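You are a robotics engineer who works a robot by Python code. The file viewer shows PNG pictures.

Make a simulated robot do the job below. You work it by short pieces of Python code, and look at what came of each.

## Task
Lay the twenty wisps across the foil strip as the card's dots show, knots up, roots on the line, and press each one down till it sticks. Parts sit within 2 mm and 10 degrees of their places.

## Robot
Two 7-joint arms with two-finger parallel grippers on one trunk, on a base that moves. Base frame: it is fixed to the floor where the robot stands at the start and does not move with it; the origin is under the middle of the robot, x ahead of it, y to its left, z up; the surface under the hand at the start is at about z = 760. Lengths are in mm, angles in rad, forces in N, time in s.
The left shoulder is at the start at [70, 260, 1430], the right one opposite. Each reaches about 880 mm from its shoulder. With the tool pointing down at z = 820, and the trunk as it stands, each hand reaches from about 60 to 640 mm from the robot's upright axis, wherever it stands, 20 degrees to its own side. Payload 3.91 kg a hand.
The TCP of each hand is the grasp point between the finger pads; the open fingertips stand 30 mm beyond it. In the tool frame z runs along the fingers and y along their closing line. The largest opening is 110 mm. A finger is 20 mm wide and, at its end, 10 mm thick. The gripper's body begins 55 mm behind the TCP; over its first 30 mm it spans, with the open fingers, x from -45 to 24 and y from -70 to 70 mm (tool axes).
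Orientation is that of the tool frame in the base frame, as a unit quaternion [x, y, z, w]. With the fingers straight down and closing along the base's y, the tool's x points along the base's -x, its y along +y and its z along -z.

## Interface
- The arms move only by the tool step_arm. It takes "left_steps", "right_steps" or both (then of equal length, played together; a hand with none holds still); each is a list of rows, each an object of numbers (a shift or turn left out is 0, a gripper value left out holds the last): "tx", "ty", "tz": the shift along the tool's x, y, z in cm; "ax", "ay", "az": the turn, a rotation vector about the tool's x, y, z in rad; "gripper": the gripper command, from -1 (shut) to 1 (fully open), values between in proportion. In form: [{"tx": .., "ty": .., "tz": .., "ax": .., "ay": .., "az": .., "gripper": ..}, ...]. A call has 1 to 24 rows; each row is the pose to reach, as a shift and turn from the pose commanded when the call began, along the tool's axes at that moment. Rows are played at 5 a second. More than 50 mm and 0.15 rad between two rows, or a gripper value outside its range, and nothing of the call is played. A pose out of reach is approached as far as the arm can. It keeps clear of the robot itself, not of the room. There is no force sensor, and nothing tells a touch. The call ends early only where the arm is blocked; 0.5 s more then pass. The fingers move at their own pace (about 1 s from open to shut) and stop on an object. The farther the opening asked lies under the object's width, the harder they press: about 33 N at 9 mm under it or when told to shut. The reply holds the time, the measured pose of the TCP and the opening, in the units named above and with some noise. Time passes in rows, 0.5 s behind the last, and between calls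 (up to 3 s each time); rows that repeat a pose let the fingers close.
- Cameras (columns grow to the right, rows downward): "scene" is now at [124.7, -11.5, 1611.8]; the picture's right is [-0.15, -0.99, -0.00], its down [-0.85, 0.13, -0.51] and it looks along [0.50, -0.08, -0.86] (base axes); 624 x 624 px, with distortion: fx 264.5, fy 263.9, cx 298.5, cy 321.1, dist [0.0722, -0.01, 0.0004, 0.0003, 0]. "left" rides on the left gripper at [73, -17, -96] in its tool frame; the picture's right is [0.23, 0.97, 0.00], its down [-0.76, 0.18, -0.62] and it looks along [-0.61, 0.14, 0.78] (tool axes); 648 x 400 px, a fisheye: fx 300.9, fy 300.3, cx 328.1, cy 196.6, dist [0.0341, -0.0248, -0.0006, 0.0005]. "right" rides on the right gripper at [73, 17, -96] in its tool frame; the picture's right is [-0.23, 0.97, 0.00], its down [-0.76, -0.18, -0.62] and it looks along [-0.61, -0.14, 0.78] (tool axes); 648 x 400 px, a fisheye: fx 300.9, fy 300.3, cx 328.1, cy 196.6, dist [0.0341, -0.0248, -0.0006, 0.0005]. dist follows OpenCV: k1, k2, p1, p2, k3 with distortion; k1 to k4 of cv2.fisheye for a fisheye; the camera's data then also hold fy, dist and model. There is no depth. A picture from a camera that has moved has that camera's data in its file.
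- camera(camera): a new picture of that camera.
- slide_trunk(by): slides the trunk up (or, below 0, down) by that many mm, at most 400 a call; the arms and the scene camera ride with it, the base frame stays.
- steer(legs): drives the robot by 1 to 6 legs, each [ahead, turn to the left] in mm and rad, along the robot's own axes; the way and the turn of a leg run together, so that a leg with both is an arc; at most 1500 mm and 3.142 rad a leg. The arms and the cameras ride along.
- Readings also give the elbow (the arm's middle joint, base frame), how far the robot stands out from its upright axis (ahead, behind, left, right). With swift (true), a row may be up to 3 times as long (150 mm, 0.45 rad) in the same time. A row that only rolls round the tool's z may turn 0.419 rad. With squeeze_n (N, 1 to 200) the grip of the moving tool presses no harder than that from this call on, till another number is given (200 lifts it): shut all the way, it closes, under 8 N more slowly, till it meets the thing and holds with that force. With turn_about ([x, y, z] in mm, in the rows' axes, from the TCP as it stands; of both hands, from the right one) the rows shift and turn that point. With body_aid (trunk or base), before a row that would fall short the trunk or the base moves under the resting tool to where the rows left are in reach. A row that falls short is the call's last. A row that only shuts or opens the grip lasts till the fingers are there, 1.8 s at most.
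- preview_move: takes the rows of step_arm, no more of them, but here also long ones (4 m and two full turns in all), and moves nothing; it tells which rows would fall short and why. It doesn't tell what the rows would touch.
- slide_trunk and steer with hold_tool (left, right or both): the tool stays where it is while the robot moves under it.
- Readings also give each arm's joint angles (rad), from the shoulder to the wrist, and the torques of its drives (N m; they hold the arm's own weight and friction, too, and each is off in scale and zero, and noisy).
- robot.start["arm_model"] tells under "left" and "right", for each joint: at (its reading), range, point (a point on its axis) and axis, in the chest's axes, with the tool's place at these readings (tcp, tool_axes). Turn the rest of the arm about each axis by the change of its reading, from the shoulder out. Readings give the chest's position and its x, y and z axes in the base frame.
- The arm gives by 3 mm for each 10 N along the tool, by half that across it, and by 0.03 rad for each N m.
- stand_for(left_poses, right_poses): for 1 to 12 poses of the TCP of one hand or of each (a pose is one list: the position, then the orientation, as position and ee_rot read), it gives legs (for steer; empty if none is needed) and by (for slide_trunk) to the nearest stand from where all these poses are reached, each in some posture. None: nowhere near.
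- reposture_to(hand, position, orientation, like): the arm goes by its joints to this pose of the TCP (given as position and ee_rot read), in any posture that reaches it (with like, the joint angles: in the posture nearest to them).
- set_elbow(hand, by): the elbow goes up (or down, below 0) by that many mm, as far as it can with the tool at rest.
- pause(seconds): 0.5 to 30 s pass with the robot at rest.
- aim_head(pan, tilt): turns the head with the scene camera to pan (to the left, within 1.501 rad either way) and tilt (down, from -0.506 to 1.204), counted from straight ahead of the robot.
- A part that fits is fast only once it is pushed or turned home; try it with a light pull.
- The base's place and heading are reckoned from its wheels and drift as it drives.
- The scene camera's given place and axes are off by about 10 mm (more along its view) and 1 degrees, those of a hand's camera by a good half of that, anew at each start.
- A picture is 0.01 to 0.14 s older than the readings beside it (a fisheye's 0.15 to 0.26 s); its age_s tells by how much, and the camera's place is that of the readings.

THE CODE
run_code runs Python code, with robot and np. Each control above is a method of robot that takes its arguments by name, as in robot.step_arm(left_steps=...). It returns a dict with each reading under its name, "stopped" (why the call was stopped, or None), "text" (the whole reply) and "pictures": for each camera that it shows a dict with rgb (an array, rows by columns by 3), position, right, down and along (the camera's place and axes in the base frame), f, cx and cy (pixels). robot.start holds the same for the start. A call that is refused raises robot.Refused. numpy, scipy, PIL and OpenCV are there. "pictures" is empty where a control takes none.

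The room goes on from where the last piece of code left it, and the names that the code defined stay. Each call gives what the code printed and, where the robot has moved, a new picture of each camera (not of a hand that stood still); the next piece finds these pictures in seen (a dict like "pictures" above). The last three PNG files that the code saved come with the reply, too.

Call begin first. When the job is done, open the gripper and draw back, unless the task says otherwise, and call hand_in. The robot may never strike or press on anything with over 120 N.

Request:
begin()

```text
The code runs in /workdir/runs/start0.
time_s: 0.0
left_position: [613.5, 154.3, 1041.6]
left_ee_rot: [0.0, 1.0, -0.001, 0.0]
left_opening: 110.1
left_joint angles: [0.646, -0.152, -0.03, 1.281, -0.281, -1.948, 0.379]
left_joint torques: [23.23, -4.15, -2.04, 5.94, 0.03, 0.13, 0.09]
left_elbow: [318.3, 202.2, 1149.4]
right_position: [558.2, -271.2, 1129.1]
right_ee_rot: [0.001, 1.0, 0.0, 0.0]
right_opening: 110.0
right_joint angles: [1.62, 0.578, -1.787, 1.566, -1.381, 0.042, 2.559]
right_joint torques: [20.79, -0.77, 9.55, 0.21, 0.09, -0.01, 0.45]
right_elbow: [402.3, -441.5, 1439.0]
trunk travel left (down, up): [-940.0, 0.0]
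robot x, y, heading: [0.5, 2.5, 0.003]
stands out: [664.0, 284.0, 325.0, 518.0]
chest position: [-0.1, -0.4, 1428.4]
chest axes: [[1.0, 0.0, -0.0002], [0.0, 1.0, 0.0001], [0.0002, -0.0001, 1.0]]
head pan, tilt: [-0.15, 1.035]
at 0 s; pictures: scene, right, left
```

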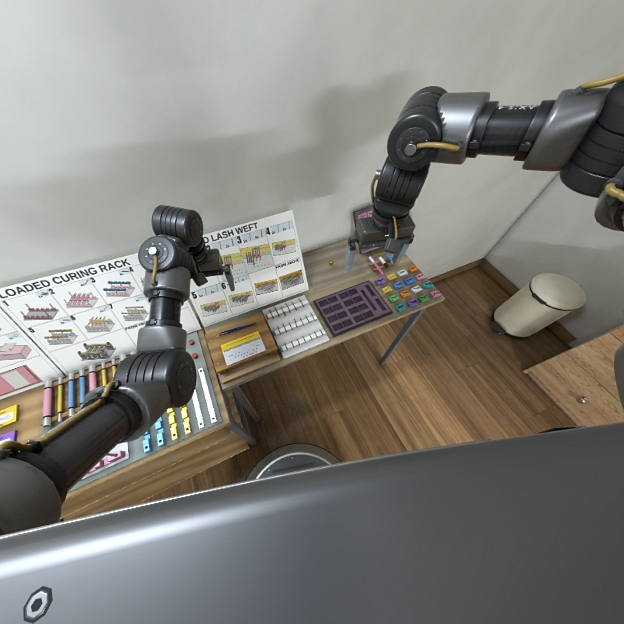

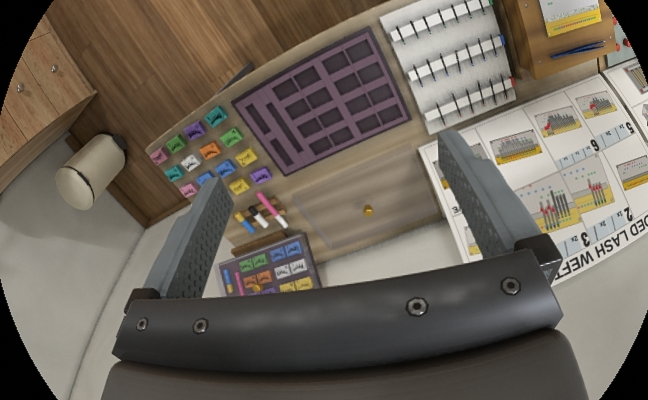

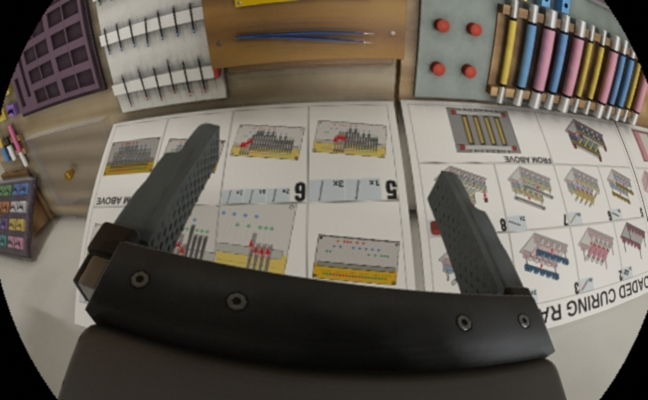

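```python
import cv2, numpy as np, json
from PIL import Image
print(robot.start.keys())
for k,v in robot.start.items():
    if k not in ('pictures','text'): print(k, v)
for c,p in robot.start['pictures'].items():
    print(c, {k:(v if k!='rgb' else v.shape) for k,v in p.items()})
im=robot.start['pictures']['scene']['rgb']
Image.fromarray(im[180:420,170:460]).resize((1160,960),Image.LANCZOS).save('a.png')
im=robot.start['pictures']['left']['rgb']
Image.fromarray(im).resize((1620,1000),Image.LANCZOS).save('b.png')
im=robot.start['pictures']['right']['rgb']
Image.fromarray(im).resize((1620,1000),Image.LANCZOS).save('c.png')
```

```text
dict_keys(['stopped', 'text', 'time_s', 'left_position', 'left_ee_rot', 'left_opening', 'left_joint angles', 'left_joint torques', 'left_elbow', 'right_position', 'right_ee_rot', 'right_opening', 'right_joint angles', 'right_joint torques', 'right_elbow', 'trunk travel left (down, up)', 'robot x, y, heading', 'stands out', 'chest position', 'chest axes', 'head pan, tilt', 'pictures', 'arm_model'])
stopped None
time_s 0.0
left_position [613.5, 154.3, 1041.6]
left_ee_rot [0.0, 1.0, -0.001, 0.0]
left_opening 110.1
left_joint angles [0.646, -0.152, -0.03, 1.281, -0.281, -1.948, 0.379]
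left_joint torques [23.23, -4.15, -2.04, 5.94, 0.03, 0.13, 0.09]
left_elbow [318.3, 202.2, 1149.4]
right_position [558.2, -271.2, 1129.1]
right_ee_rot [0.001, 1.0, 0.0, 0.0]
right_opening 110.0
right_joint angles [1.62, 0.578, -1.787, 1.566, -1.381, 0.042, 2.559]
right_joint torques [20.79, -0.77, 9.55, 0.21, 0.09, -0.01, 0.45]
right_elbow [402.3, -441.5, 1439.0]
trunk travel left (down, up) [-940.0, 0.0]
robot x, y, heading [0.5, 2.5, 0.003]
stands out [664.0, 284.0, 325.0, 518.0]
chest position [-0.1, -0.4, 1428.4]
chest axes [[1.0, 0.0, -0.0002], [0.0, 1.0, 0.0001], [0.0002, -0.0001, 1.0]]
head pan, tilt [-0.15, 1.035]
arm_model {'left': {'at': [0.64507, -0.15149, -0.02985, 1.28142, -0.2817, -1.94831, 0.37839], 'range': [[-1.15192, 2.96706], [-0.40143, 2.56563], [-2.56563, 2.56563], [0.03491, 2.51327], [-1.46608, 1.46608], [-2.00713, 2.00713], [-3.00197, 3.00197]], 'point': [[69.7, 187.9, 0.1], [69.7, 260.3, 0.1], [137.2, 243.2, -89.6], [319.3, 202.2, -280.0], [546.4, 181.5, -226.7], [613.3, 154.8, -198.1], [613.3, 154.8, -253.1]], 'axis': [[0.0, -1.0, 0.0001], [0.799, 0.0001, 0.6014], [-0.5945, 0.151, 0.7898], [-0.1146, -0.9881, 0.1027], [-0.3427, 0.1364, 0.9295], [-0.3693, -0.9293, 0.0002], [-0.0002, 0.0003, 1.0]], 'slides': [False, False, False, False, False, False, False], 'tcp': [613.4, 154.8, -388.1], 'tool_axes': [[-1.0, -0.0001, -0.0002], [-0.0001, 1.0, -0.0003], [0.0002, -0.0003, -1.0]]}, 'right': {'at': [1.61949, 0.57788, -1.78757, 1.56626, -1.38125, 0.04206, 2.559], 'range': [[-1.15192, 2.96706], [-0.40143, 2.56563], [-2.56563, 2.56563], [0.03491, 2.51327], [-1.46608, 1.46608], [-2.00713, 2.00713], [-3.00197, 3.00197]], 'point': [[69.7, -187.6, 0.1], [69.7, -260.0, 0.1], [164.7, -322.0, 4.8], [403.1, -441.4, 9.8], [556.0, -269.2, -32.7], [558.7, -271.0, -110.2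], [558.7, -271.0, -165.2]], 'axis': [[0.0, -1.0, 0.0001], [0.0489, -0.0001, -0.9988], [0.8366, -0.5463, 0.041], [0.0696, 0.1803, 0.9812], [0.8341, -0.5501, 0.0419], [0.5506, 0.8348, -0.0005], [-0.0004, -0.0003, -1.0]], 'slides': [False, False, False, False, False, False, False], 'tcp': [558.6, -271.1, -300.2], 'tool_axes': [[-1.0, 0.0004, 0.0004], [0.0004, 1.0, -0.0003], [-0.0004, -0.0003, -1.0]]}}
scene {'position': array([ 124.7,  -11.5, 1611.8]), 'right': array([-1.499e-01, -9.887e-01, -1.000e-04]), 'down': array([-0.8501,  0.129 , -0.5106]), 'along': array([ 0.5048, -0.0765, -0.8598]), 'f': 264.5, 'cx': 298.5, 'cy': 321.1, 'fy': 263.9, 'dist': array([ 0.0722, -0.01  ,  0.0004,  0.0003,  0.    ]), 'model': 'radial', 'age_s': 0.041, 'rgb': (624, 624, 3)}
right {'position': array([ 487.2, -254.3, 1224.6]), 'right': array([ 0.2264,  0.9741, -0.    ]), 'down': array([ 0.7626, -0.1772,  0.6221]), 'along': array([ 0.6059, -0.1408, -0.7829]), 'f': 300.9, 'cx': 328.1, 'cy': 196.6, 'fy': 300.3, 'dist': array([ 0.0341, -0.0248, -0.0006,  0.0005]), 'model': 'fisheye', 'age_s': 0.237, 'rgb': (400, 648, 3)}
left {'position': array([ 540.5,  137.7, 1138.3]), 'right': array([-2.270e-01,  9.739e-01,  3.000e-04]), 'down': array([0.7618, 0.1774, 0.6231]), 'along': array([ 0.6068,  0.1417, -0.7822]), 'f': 300.9, 'cx': 328.1, 'cy': 196.6, 'fy': 300.3, 'dist': array([ 0.0341, -0.0248, -0.0006,  0.0005]), 'model': 'fisheye', 'age_s': 0.159, 'rgb': (400, 648, 3)}
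at 0 s; pictures: a.png, b.png, c.png
```

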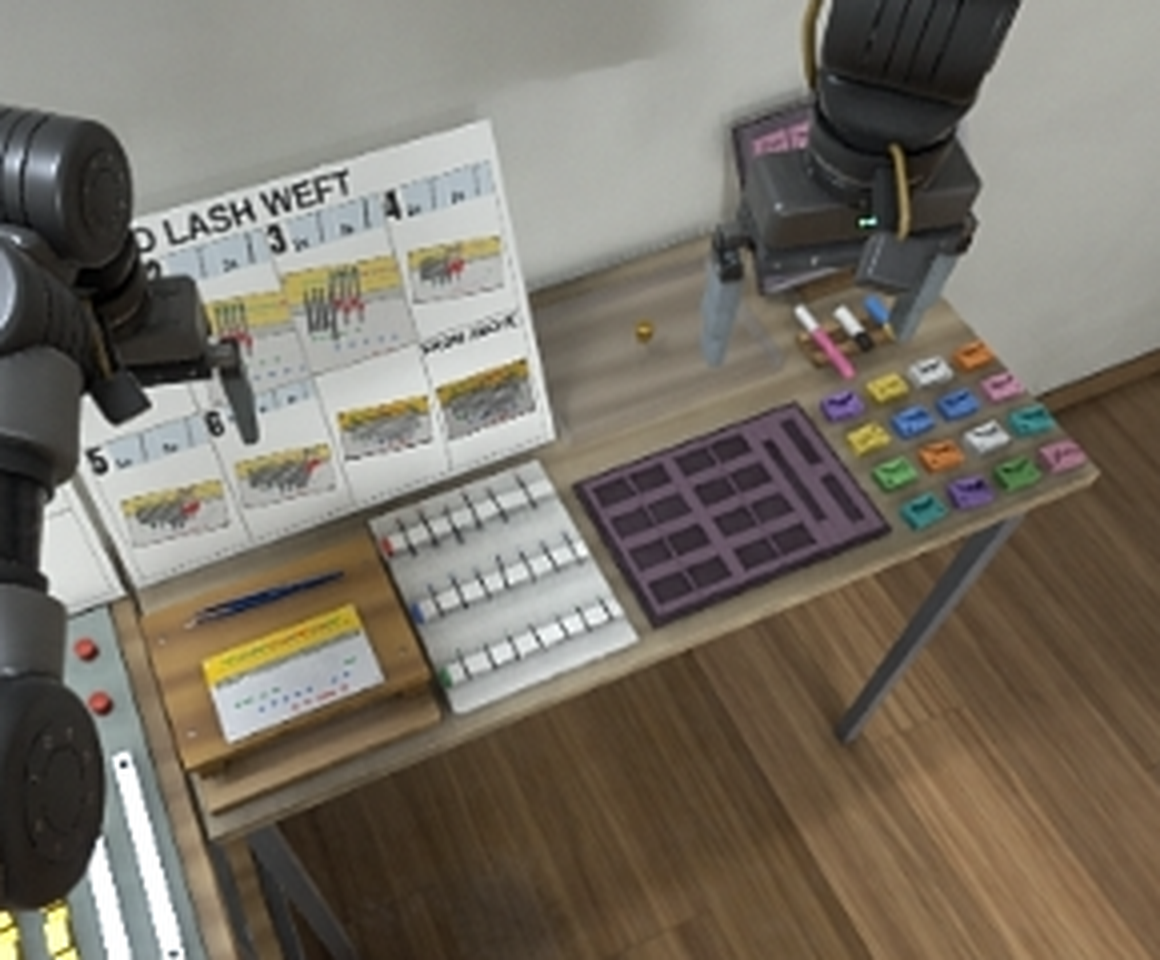

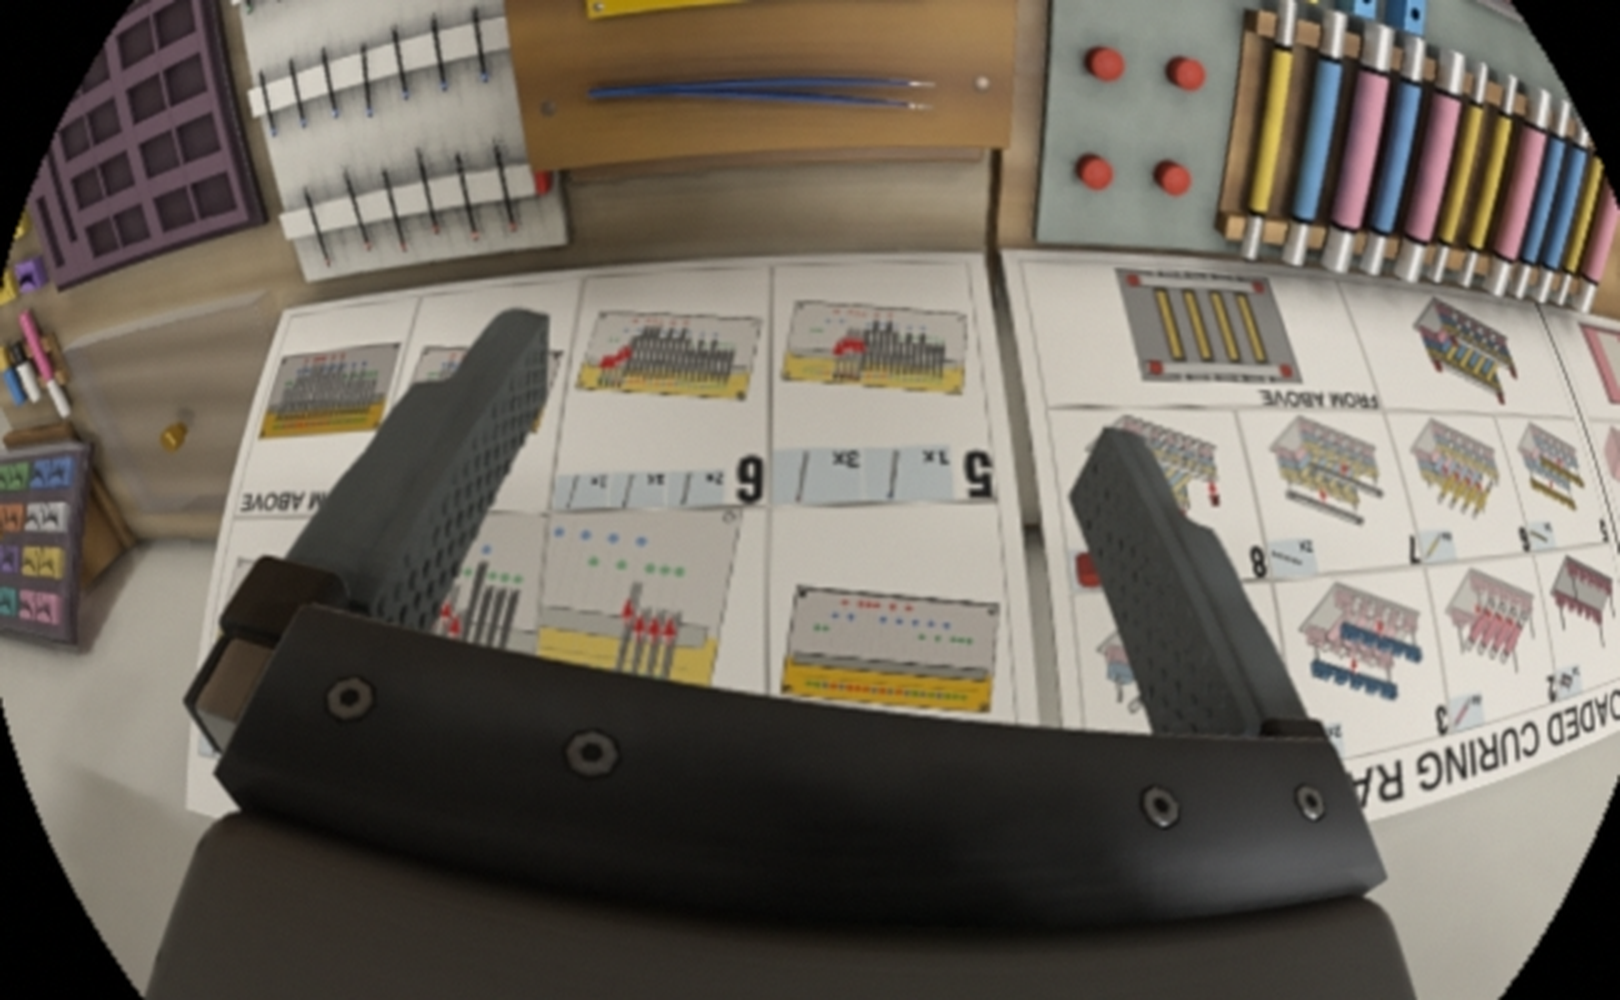

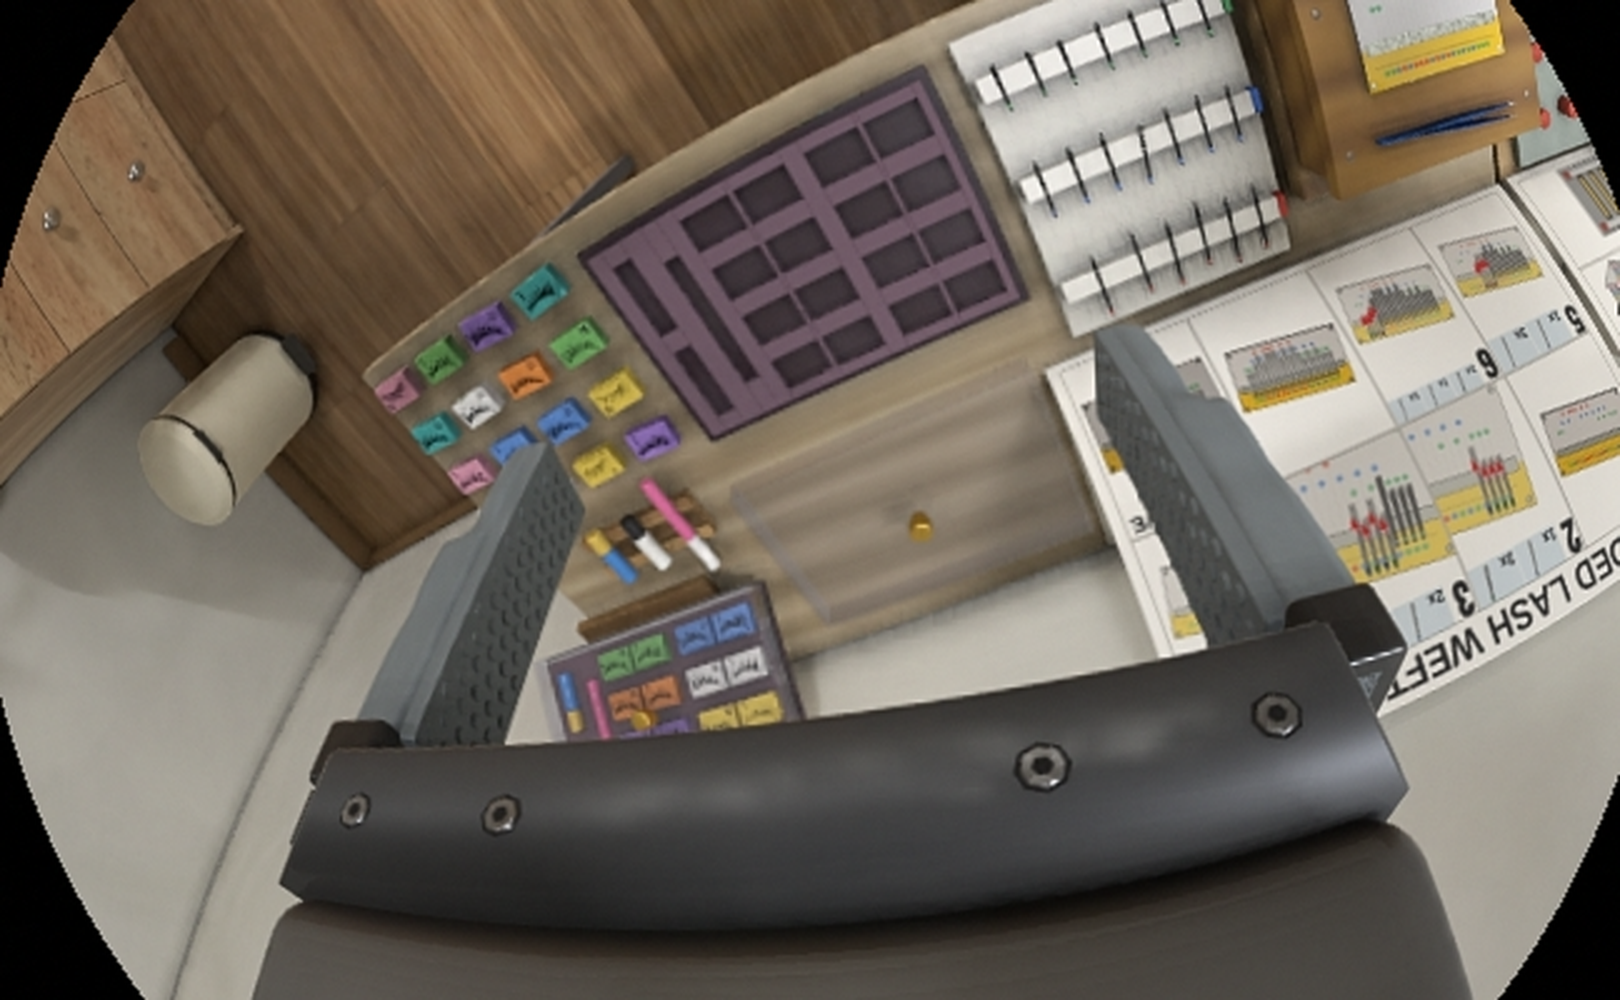

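```python
import time
open('/workdir/runs/start0/h.py','w').write('''
import numpy as np, cv2
from PIL import Image, ImageDraw
from scipy.spatial.transform import Rotation as Rot
def camR(p): return np.stack([p['right'],p['down'],p['along']],1).astype(float)
def Kmat(p): return np.array([[p['f'],0,p['cx']],[0,p.get('fy',p['f']),p['cy']],[0,0,1.]])
def rays_cam(p,uv):
    uv=np.asarray(uv,float).reshape(-1,1,2)
    if p['model']=='fisheye':
        k=np.asarray(p['dist'],float)
        x=(uv[:,0,0]-p['cx'])/p['f']; y=(uv[:,0,1]-p['cy'])/p['fy']
        td=np.hypot(x,y); t=td.copy()
        for i in range(12):
            t2=t*t
            f=t*(1+k[0]*t2+k[1]*t2**2+k[2]*t2**3+k[3]*t2**4)-td
            df=1+3*k[0]*t2+5*k[1]*t2**2+7*k[2]*t2**3+9*k[3]*t2**4
            t-=f/df
        s=np.sin(t)/np.maximum(td,1e-9)
        return np.stack([x*s,y*s,np.cos(t)],1)
    n=cv2.undistortPoints(uv,Kmat(p),np.asarray(p['dist'],float)).reshape(-1,2)
    r=np.c_[n,np.ones(len(n))]
    return r/np.linalg.norm(r,axis=1,keepdims=True)
def rays(p,uv): return rays_cam(p,uv)@camR(p).T
def onz(p,uv,z):
    r=rays(p,uv); o=np.asarray(p['position'],float)
    return o+r*((z-o[2])/r[:,2])[:,None]
def proj_cam(p,c):
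    if p['model']=='fisheye':
        k=np.asarray(p['dist'],float)
        r=np.hypot(c[:,0],c[:,1]); t=np.arctan2(r,c[:,2]); t2=t*t
        td=t*(1+k[0]*t2+k[1]*t2**2+k[2]*t2**3+k[3]*t2**4)
        s=td/np.maximum(r,1e-9)
        return np.stack([p['cx']+p['f']*c[:,0]*s,p['cy']+p['fy']*c[:,1]*s],1)
    return cv2.projectPoints(c.reshape(-1,1,3),np.zeros(3),np.zeros(3),Kmat(p),np.asarray(p['dist'],float))[0].reshape(-1,2)
def proj(p,X):
    X=np.asarray(X,float).reshape(-1,3)
    return proj_cam(p,(X-np.asarray(p['position'],float))@camR(p))
def tri(obs):
    A=np.zeros((3,3)); b=np.zeros(3)
    for p,uv in obs:
        d=rays(p,uv)[0]; M=np.eye(3)-np.outer(d,d); A+=M; b+=M@np.asarray(p['position'],float)
    X=np.linalg.solve(A,b)
    return X,[float(np.linalg.norm(proj(p,X)[0]-uv)) for p,uv in obs]
def rect(p,O,U,V,w,h,s,interp=cv2.INTER_CUBIC):
    # plane image: pixel (i,j) -> O+U*i/s+V*j/s
    ii,jj=np.meshgrid(np.arange(int(w*s)),np.arange(int(h*s)))
    X=np.asarray(O,float)+ii.reshape(-1,1)/s*np.asarray(U,float)+jj.reshape(-1,1)/s*np.asarray(V,float)
    uv=proj(p,X).reshape(ii.shape+(2,)).astype(np.float32)
    return cv2.remap(p['rgb'],uv[...,0],uv[...,1],interp)
def top(p,x0,x1,y0,y1,z,s,grid=10):
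    # view from above: up=+x, left=+y
    im=rect(p,[x1,y1,z],[0,-1,0],[-1,0,0],y1-y0,x1-x0,s)
    if grid:
        im=Image.fromarray(im); d=ImageDraw.Draw(im)
        for x in np.arange(np.ceil(x0/grid)*grid,x1,grid):
            j=(x1-x)*s; d.line([0,j,8,j],fill=(255,0,255)); d.text((10,j-5),'%d'%x,fill=(255,0,255))
        for y in np.arange(np.ceil(y0/grid)*grid,y1,grid):
            i=(y1-y)*s; d.line([i,0,i,8],fill=(255,0,255)); d.text((i-8,10),'%d'%y,fill=(255,0,255))
        im=np.array(im)
    return im
def save(im,name):
    Image.fromarray(np.ascontiguousarray(im)).save(name)
def crop(p,u0,v0,u1,v1,s,ticks=20):
    rgb=p['rgb'] if isinstance(p,dict) else p
    u0,v0,u1,v1=int(u0),int(v0),int(u1),int(v1)
    im=Image.fromarray(rgb).crop((u0,v0,u1,v1)).resize((int((u1-u0)*s),int((v1-v0)*s)),Image.BICUBIC)
    if ticks:
        d=ImageDraw.Draw(im)
        for u in range(-(-u0//ticks)*ticks,u1,ticks):
            i=(u-u0+.5)*s; d.line([i,0,i,8],fill=(255,0,255)); d.text((i-8,10),'%d'%u,fill=(255,0,255))
        for v in range(-(-v0//ticks)*ticks,v1,ticks):
            j=(v-v0+.5)*s; d.line([0,j,8,j],fill=(255,0,255)); d.text((10,j-5),'%d'%v,fill=(255,0,255))
    return np.array(im)
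''')
exec(open('/workdir/runs/start0/h.py').read())
P=robot.start['pictures']
sc=P['scene']
def a2s(x,y): return (170+x/4-.5,180+y/4-.5)
for n,uv in dict(tray_tl=(370,520),tray_tr=(538,462),tray_br=(638,638),tray_bl=(458,713),table_fl=(212,838),table_fr=(1096,476),board_l=(135,588),board_r=(555,442),stand_fl=(210,808),stand_fr=(440,718)).items():
    print(n,onz(sc,a2s(*uv),760).round(0))
# triangulate card corners
r=P['right'];l=P['left']
def c2s(x,y): return (x/2.5-.5,y/2.5-.5)
print(tri([(sc,a2s(355,604)),(r,c2s(1372,93)),(l,c2s(588,19))]))
print(tri([(sc,a2s(343,575)),(r,c2s(1377,141)),(l,c2s(590,93))]))
print(tri([(sc,a2s(538,462)),(r,c2s(1072,337)),(l,c2s(306,281))]))
print(tri([(sc,a2s(644,330)),(r,c2s(920,527)),(l,c2s(173,436))]))
print(tri([(sc,a2s(489,120)),(r,c2s(1047,368))]))
save(top(sc,330,750,-250,350,760,2,50),'a.png')
```

```text
tray_tl [[697.  44. 760.]]
tray_tr [[ 741. -127.  760.]]
tray_br [[ 534. -184.  760.]]
tray_bl [[486. -16. 760.]]
table_fl [[410. 193. 760.]]
table_fr [[ 642. -656.  760.]]
board_l [[654. 262. 760.]]
board_r [[ 763. -148.  760.]]
stand_fl [[435. 195. 760.]]
stand_fr [[484.   0. 760.]]
(array([570.75393486,  54.71270812, 830.56043072]), [1.407707843133035, 2.4094815776393035, 3.2721442844067155])
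(array([601.23971861,  60.94016675, 829.93802832]), [1.8827044023096284, 2.5475517971680253, 4.396930805132274])
(array([ 741.82482558, -132.4074533 ,  765.20283612]), [1.7274246130524888, 3.098932424207894, 1.9260152221571691])
(array([ 862.36288237, -261.79396203,  798.27575298]), [1.3777726798813892, 2.6945424064566734, 1.787469915954856])
(array([ 574.7544463 , -155.26634803, 1197.62682685]), [48.33324529367374, 271.1740556117883])
at 0 s; pictures: a.png
```

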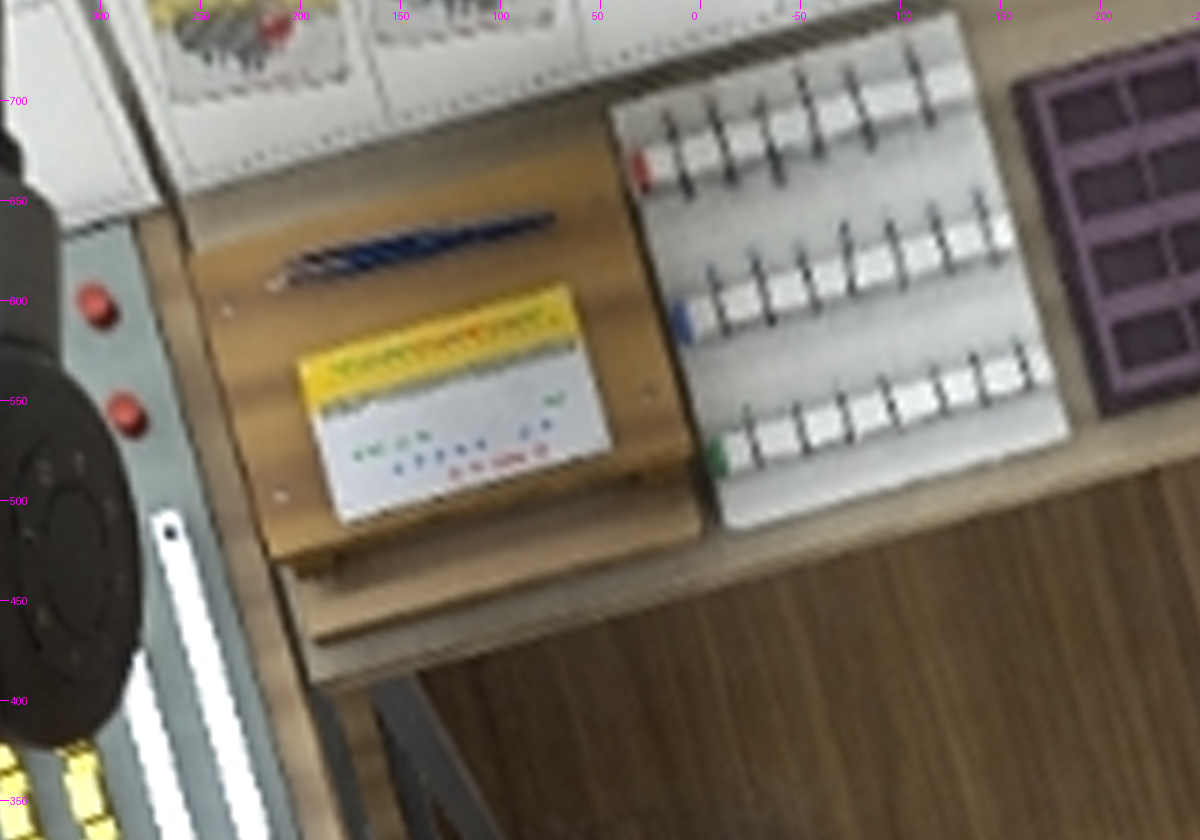

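```python
open('/workdir/runs/start0/m.py','w').write('''
LAST={}
def upd(r):
    if 'left_position' in r:
        LAST.update({k:v for k,v in r.items() if k!='pictures'})
    return r
def pose(hand,r=None):
    r=r or LAST
    return np.array(r[hand+'_position'],float),Rot.from_quat(r[hand+'_ee_rot'])
R0=Rot.from_quat([0,1,0,0])
def RZ(d): return Rot.from_euler('z',d,degrees=True)
def RY(d): return Rot.from_euler('y',d,degrees=True)
def RX(d): return Rot.from_euler('x',d,degrees=True)
def row(p0,Rc,p,R,g=None):
    t=Rc.inv().apply(p-p0)/10; a=(Rc.inv()*R).as_rotvec()
    d=dict(tx=float(t[0]),ty=float(t[1]),tz=float(t[2]),ax=float(a[0]),ay=float(a[1]),az=float(a[2]))
    if g is not None: d['gripper']=float(g)
    return d
def path(p0,Rc,wps,step=30,astep=0.1):
    out=[];pa,Ra=p0,Rc
    for p,R in wps:
        p=np.array(p,float)
        if R is None: R=Ra
        rv=(Ra.inv()*R).as_rotvec()
        n=int(max(1,np.ceil(np.linalg.norm(p-pa)/step),np.ceil(np.linalg.norm(rv)/astep)))
        for i in range(1,n+1):
            out.append((pa+(p-pa)*i/n,Ra*Rot.from_rotvec(rv*i/n)))
        pa,Ra=p,R
    return out
def g2c(mm): return float(np.clip(mm/55.-1,-1,1))
CMD={}
def sync(hand): CMD[hand]=pose(hand)
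def go(hand,wps,step=30,astep=0.1,g=None,hold=0,**kw):
    p0,Rc=CMD[hand]
    pts=path(p0,Rc,wps,step,astep); pts+= [pts[-1]]*hold
    r=None
    while pts:
        ch,pts=pts[:24],pts[24:]
        p0,Rc=CMD[hand]
        rows=[row(p0,Rc,p,R,None if g is None else g2c(g)) for p,R in ch]
        r=upd(robot.step_arm(**{hand+'_steps':rows},**kw))
        CMD[hand]=ch[-1]
        if r['stopped']:
            print('STOPPED',r['stopped'],r['text'][:400]); sync(hand); return r
    return r
def prev(hand,wps):
    p0,Rc=CMD[hand]
    rows=[row(p0,Rc,np.array(p,float),R) for p,R in wps]
    return robot.preview_move(**{hand+'_steps':rows})['text']
def err(hand):
    p,R=pose(hand); return (p-CMD[hand][0]).round(2),np.degrees((R*CMD[hand][1].inv()).as_rotvec()).round(2)
def snap(c):
    r=upd(robot.camera(camera=c)); p=dict(r['pictures'][c]); p['r']={k:v for k,v in r.items() if k not in('pictures',)}
    return p
''')
exec(open('/workdir/runs/start0/m.py').read())
upd(robot.start); sync('left'); sync('right')
for i in range(5):
    t=time.time(); r=robot.camera(camera='left'); print(round(time.time()-t,2),r.get('time_s'),r.get('left_position'),r.get('left_ee_rot'),r['pictures']['left']['position'],r['pictures']['left']['along'])
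print(r['text'])
```

```text
1.25 None None None [ 540.5  137.7 1138.3] [ 0.6068  0.1417 -0.7822]
1.12 None None None [ 540.5  137.7 1138.3] [ 0.6068  0.1417 -0.7822]
1.08 None None None [ 540.5  137.7 1138.3] [ 0.6068  0.1417 -0.7822]
0.97 None None None [ 540.5  137.7 1138.3] [ 0.6068  0.1417 -0.7822]
0.98 None None None [ 540.5  137.7 1138.3] [ 0.6068  0.1417 -0.7822]
taken
at 0 s; pictures: none, as the robot has not moved
```

```python
for i in range(5):
    r=upd(robot.pause(seconds=0.5)); q=robot.camera(camera='left')['pictures']['left']
    p,R=pose('left')
    print(r['time_s'],r['left_position'],r['left_ee_rot'],q['position'],q['along'],R.inv().apply(q['position']-p).round(1))
print(r['text'])
YAW=15.3
Rt=RZ(YAW)*R0
print(prev('left',[([560,110,960],Rt),([560,110,900],Rt),([600,-80,800],Rt)]))
print(prev('right',[([600,-80,960],Rt),([600,-80,800],Rt),([530,110,870],Rt)]))
```

```text
0.5 [613.5, 154.4, 1041.6] [0.0, 1.0, -0.001, 0.0] [ 540.5  137.8 1138.3] [ 0.6067  0.1418 -0.7822] [ 73.  -16.8 -96.7]
1.0 [613.5, 154.3, 1041.6] [0.0, 1.0, -0.001, 0.0] [ 540.5  137.8 1138.3] [ 0.6067  0.1418 -0.7822] [ 73.  -16.7 -96.7]
1.5 [613.5, 154.3, 1041.6] [0.0, 1.0, -0.001, 0.0] [ 540.5  137.7 1138.3] [ 0.6068  0.1417 -0.7822] [ 73.  -16.8 -96.7]
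2.0 [613.5, 154.3, 1041.6] [0.0, 1.0, -0.001, 0.0] [ 540.5  137.7 1138.3] [ 0.6068  0.1417 -0.7822] [ 73.  -16.8 -96.7]
2.5 [613.5, 154.3, 1041.6] [0.0, 1.0, -0.001, 0.0] [ 540.5  137.7 1138.3] [ 0.6067  0.1417 -0.7822] [ 73.  -16.8 -96.7]
time_s: 2.5
left_position: [613.5, 154.3, 1041.6]
left_ee_rot: [0.0, 1.0, -0.001, 0.0]
left_opening: 110.1
left_joint angles: [0.646, -0.152, -0.03, 1.281, -0.281, -1.948, 0.379]
left_joint torques: [23.62, -3.79, -1.99, 6.29, 0.07, 0.02, 0.11]
left_elbow: [318.3, 202.2, 1149.4]
right_position: [558.2, -271.2, 1129.1]
right_ee_rot: [0.001, 1.0, 0.0, 0.0]
right_opening: 110.0
right_joint angles: [1.62, 0.578, -1.787, 1.566, -1.381, 0.042, 2.559]
right_joint torques: [21.0, -0.37, 9.55, 0.36, 0.12, 0.05, 0.45]
right_elbow: [402.1, -440.3, 1439.2]
trunk travel left (down, up): [-940.0, 0.0]
robot x, y, heading: [0.5, 2.5, 0.003]
stands out: [664.0, 284.0, 325.0, 518.0]
chest position: [-0.1, -0.4, 1428.4]
chest axes: [[1.0, 0.0, -0.0002], [0.0, 1.0, 0.0001], [0.0002, -0.0001, 1.0]]
head pan, tilt: [-0.15, 1.035]
left hand would fall short: row 3 (row 3: the arm would meet the robot's body; short by 118.0 mm and 0.0 rad; no clear posture reaches the last pose from here; it does with the base 100.0 mm ahead and 0.0 to the left and the trunk moved by -150.0; with body_aid the robot looks for a place from which the rows are in reach)
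right hand would fall short: row 2, 3 (row 2: joint 3 at its end (1 is at the shoulder); short by 71.0 mm and 0.0 rad; no clear posture reaches the last pose from here; it does with the base 100.0 mm ahead and 0.0 to the left and the trunk moved by -150.0; it does with the tool turned by [0.454, -0.262, 0.0] rad about the base axes; with body_aid the robot looks for a place from which the rows are in reach)
at 3 s; pictures: scene
```

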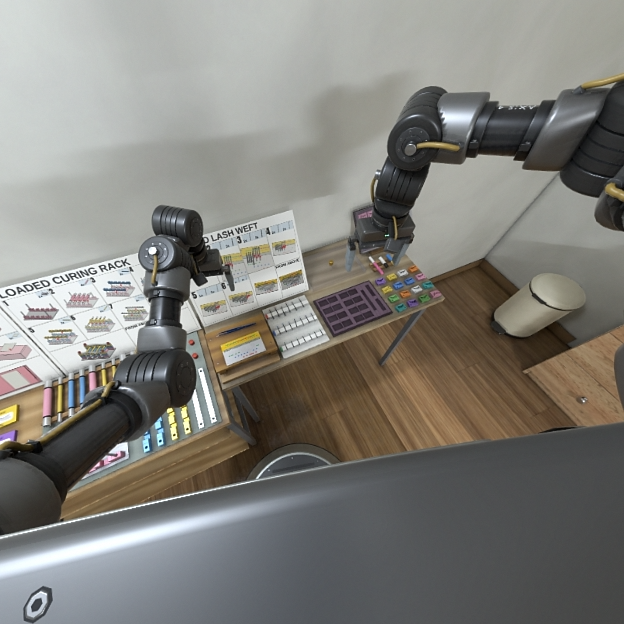

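```python
print(prev('left',[([470,90,1040],Rt),([470,90,940],Rt)]))
r=go('left',[([470,90,1040],Rt),([470,90,940],Rt)])
print(err('left'),r['left_joint angles'],r['pictures'].keys())
p1=snap('left')
save(crop(p1['rgb'][::-1,::-1].copy(),0,0,648,400,2.5,0),'a.png')
```

```text
left hand would fall short: row 1, 2 (row 1: the arm would meet the robot's body; short by 121.0 mm and 0.192 rad; another posture of the arm reaches the last pose; with body_aid the robot looks for a place from which the rows are in reach)
(array([109.9,  48.9, 100.3]), array([  0.02,  -0.11, -11.75])) [0.553, -0.173, -0.072, 1.431, -0.257, -2.012, 0.449] dict_keys([])
at 3 s; pictures: scene, left, a.png
```

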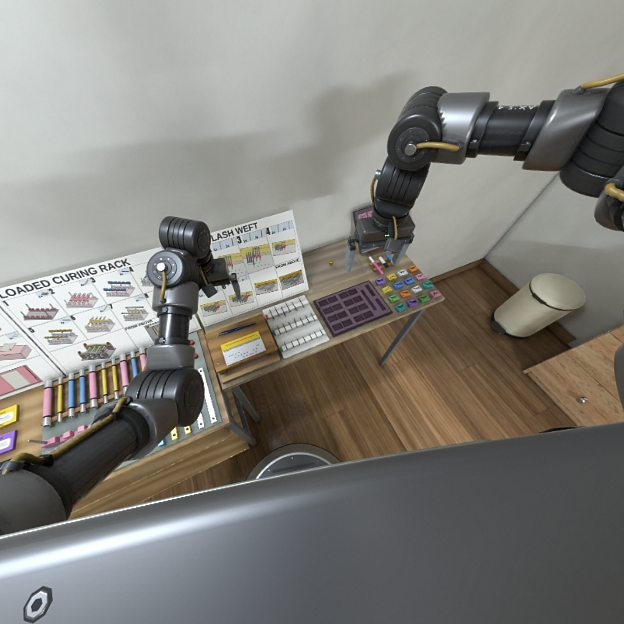

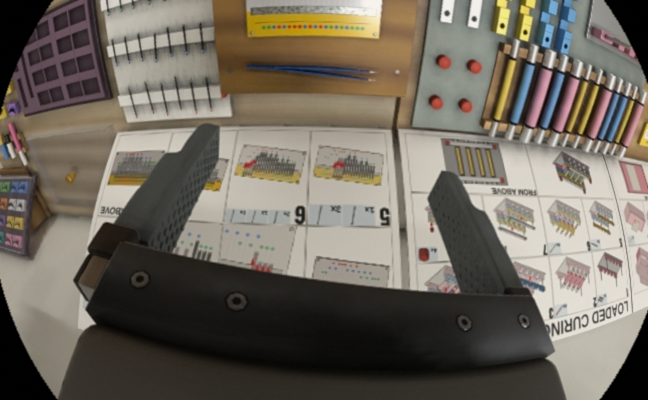

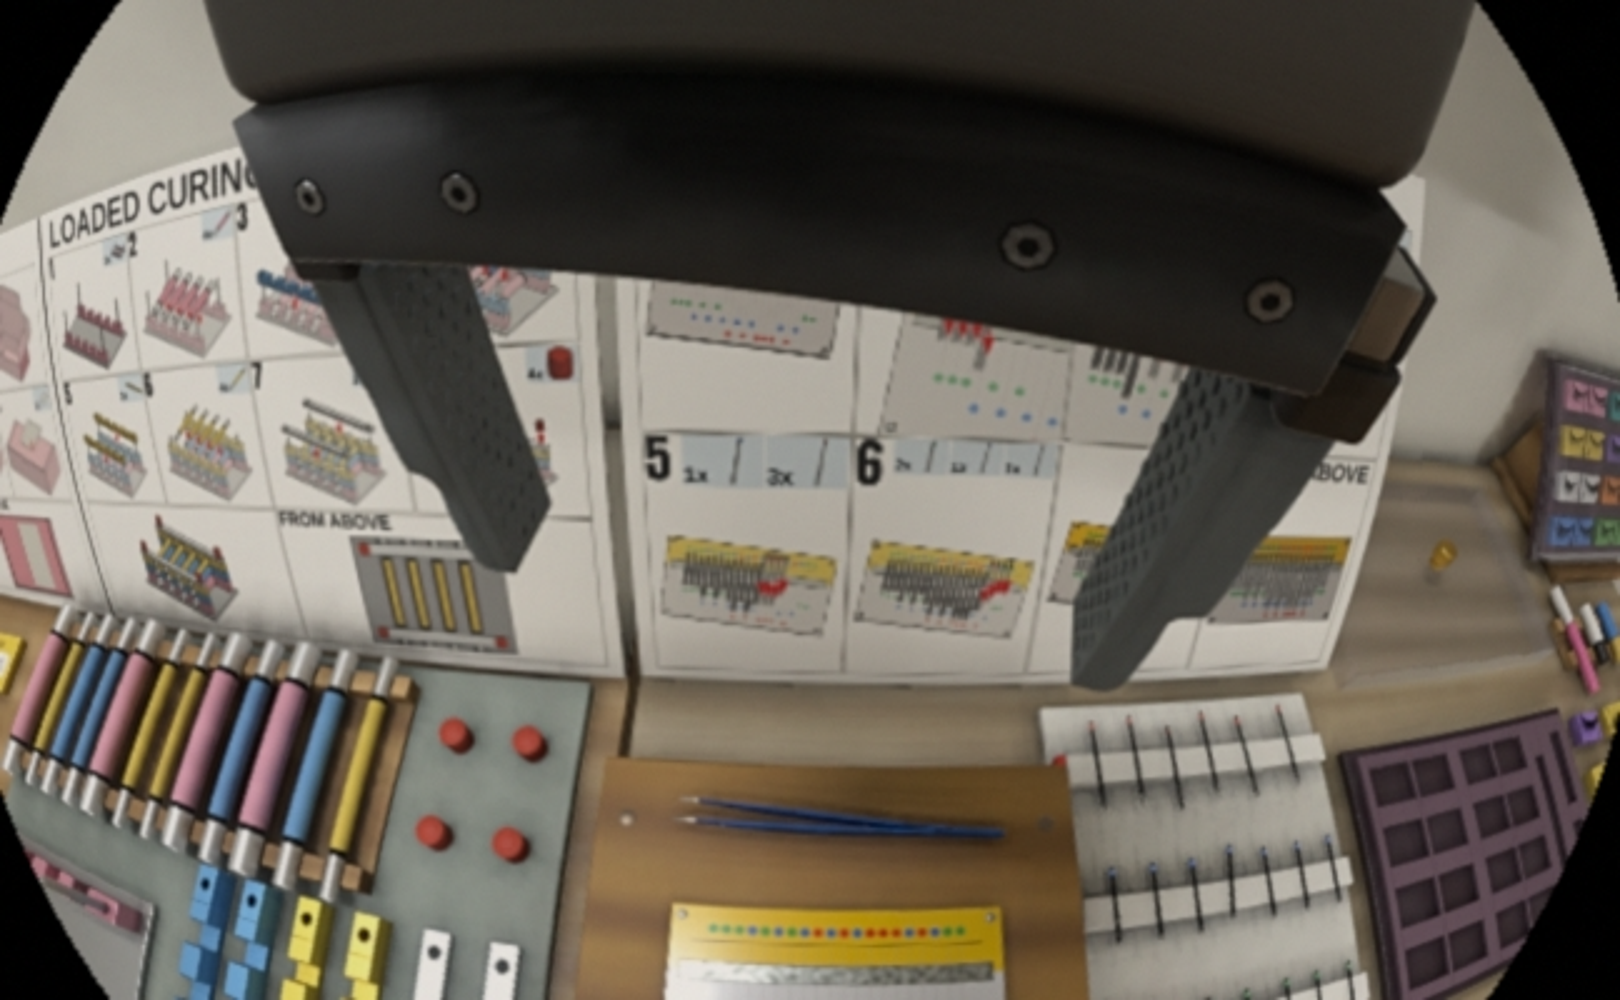

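```python
print(r['text'])
open('/workdir/runs/start0/m.py','a').write('''
def go(hand,wps,step=30,astep=0.1,g=None,hold=0,**kw):
    p0,Rc=CMD[hand]
    pts=path(p0,Rc,wps,step,astep); pts+= [pts[-1]]*hold
    r=None
    while pts:
        ch,pts=pts[:24],pts[24:]
        p0,Rc=CMD[hand]
        rows=[row(p0,Rc,p,R,None if g is None else g2c(g)) for p,R in ch]
        r=upd(robot.step_arm(**{hand+'_steps':rows},**kw))
        CMD[hand]=ch[-1]
        e,ea=err(hand)
        if r['stopped'] or 'short' in r['text'] or np.linalg.norm(e)>6:
            sync(hand); raise RuntimeError('move failed: %s | %s | %s'%(r['stopped'],e,r['text'][:500]))
    return r
AM=robot.start['arm_model']
def fk(hand,q):
    m=AM[hand]; R=np.eye(3); t=np.zeros(3); pts=[]
    for i in range(7):
        a=np.array(m['axis'][i],float); a/=np.linalg.norm(a); c=np.array(m['point'][i],float)
        pts.append(R@c+t)
        Ri=Rot.from_rotvec(a*(q[i]-m['at'][i])).as_matrix()
        t=R@(c-Ri@c)+t; R=R@Ri
    return R@np.array(m['tcp'])+t,R@np.array(m['tool_axes']).T,np.array(pts)
''')
_C=dict(CMD); _L=dict(LAST)
exec(open('/workdir/runs/start0/m.py').read()); CMD.update(_C); LAST.update(_L)
sync('left')
print(fk('left',LAST['left_joint angles'])[0]+LAST['chest position'],LAST['left_position'])
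print(prev('left',[([570,135,960],Rt),([470,90,940],Rt)]))
print(prev('left',[([570,135,960],Rt),([470,130,940],Rt)]))
print(prev('left',[([570,135,960],Rt),([470,130,900],Rt)]))
```

```text
time_s: 3.4
left_position: [579.9, 138.9, 1040.3]
left_ee_rot: [-0.031, 1.0, 0.0, 0.001]
left_opening: 110.1
left_joint angles: [0.553, -0.173, -0.072, 1.431, -0.257, -2.012, 0.449]
left_joint torques: [23.16, -5.29, -1.36, 6.16, 0.07, -0.06, 0.02]
left_elbow: [292.9, 191.5, 1130.1]
left hand out of reach, approached as far as the arm can: row 2 (row 2: joint 6 at its end (1 is at the shoulder); short by 15.0 mm and 0.035 rad)
right_position: [558.4, -271.2, 1128.9]
right_ee_rot: [0.001, 1.0, 0.0, -0.001]
right_opening: 110.0
right_joint angles: [1.62, 0.578, -1.787, 1.564, -1.381, 0.042, 2.557]
right_joint torques: [20.68, 0.03, 9.69, 0.15, 0.17, -0.05, 0.45]
right_elbow: [401.4, -441.9, 1438.4]
left joints allow a turn about the tool's z of: [0.0, -2.793]
trunk travel left (down, up): [-940.0, 0.0]
robot x, y, heading: [0.5, 2.5, 0.003]
stands out: [630.0, 284.0, 326.0, 518.0]
chest position: [-0.0, -0.4, 1428.4]
chest axes: [[1.0, -0.0001, -0.0003], [0.0001, 1.0, 0.0], [0.0003, 0.0, 1.0]]
head pan, tilt: [-0.15, 1.035]
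[ 579.0880711   139.30823641 1038.63086399] [579.9, 138.9, 1040.3]
every row is in reach
every row is in reach
every row is in reach
at 3 s; pictures: scene
```

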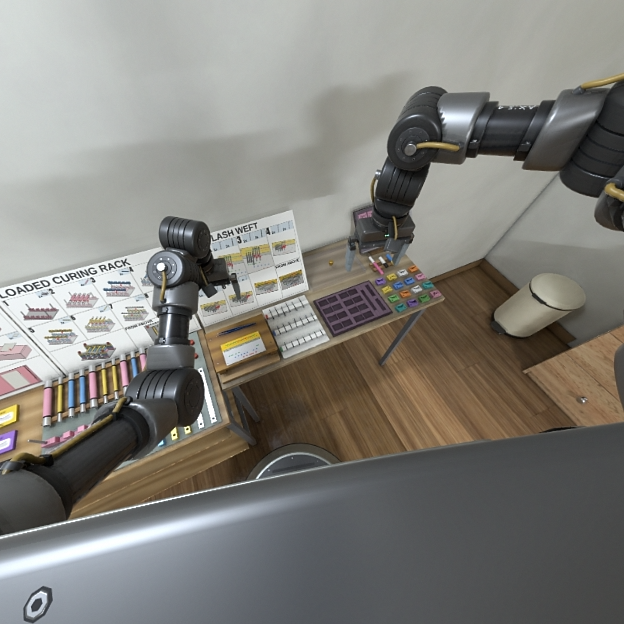

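```python
r=go('left',[([570,135,960],Rt),([480,105,915],Rt)])
print(err('left'),r['left_joint angles'])
r=upd(robot.pause(seconds=0.5)); print(err('left'))
p1=snap('left')
save(crop(p1['rgb'][::-1,::-1].copy(),0,0,648,400,2.5,0),'a.png')
```

```text
(array([-2.4, -0.3,  0.3]), array([ 0.16, -0.33, -0.01])) [0.241, -0.106, -0.3, 1.515, -0.15, -1.775, 0.731]
(array([0. , 0.4, 0.7]), array([ 0.26, -0.2 , -0.13]))
at 6 s; pictures: scene, left, a.png
```

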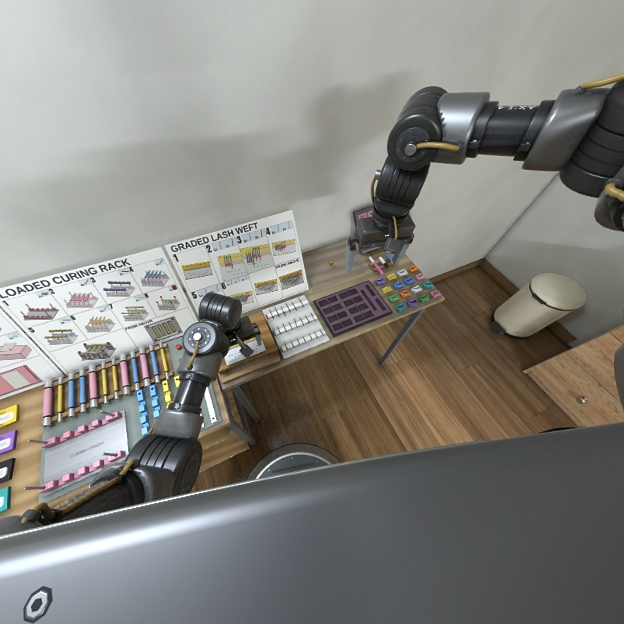

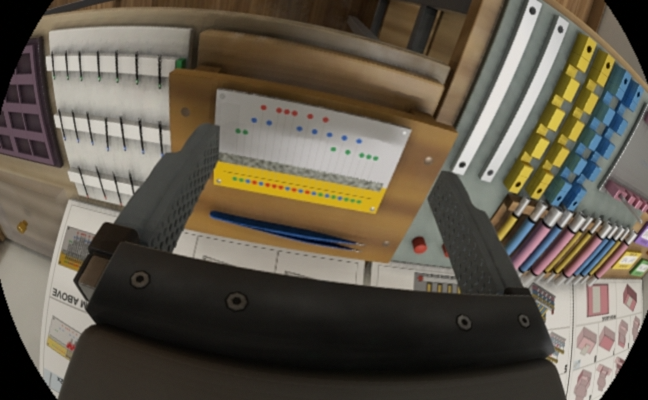

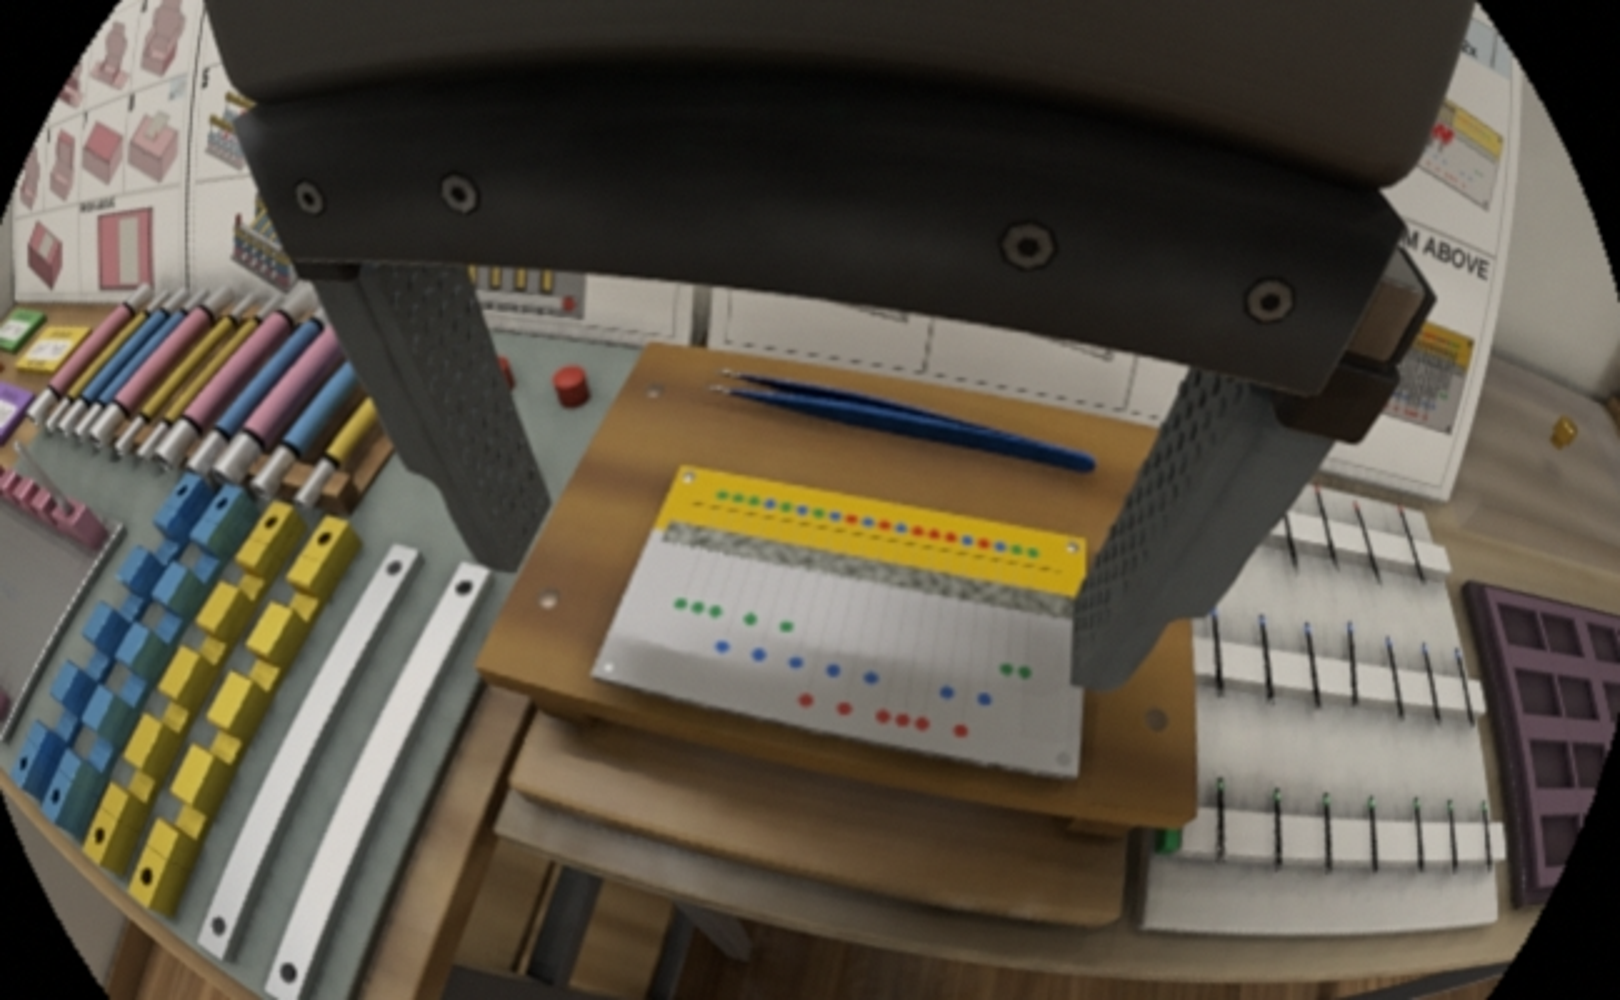

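```python
s=snap('scene')
save(crop(s,160,340,400,500,6),'a.png')
save(top(s,150,900,-500,500,760,1.3,50),'b.png')
```

```text
at 6 s; pictures: a.png, b.png
```

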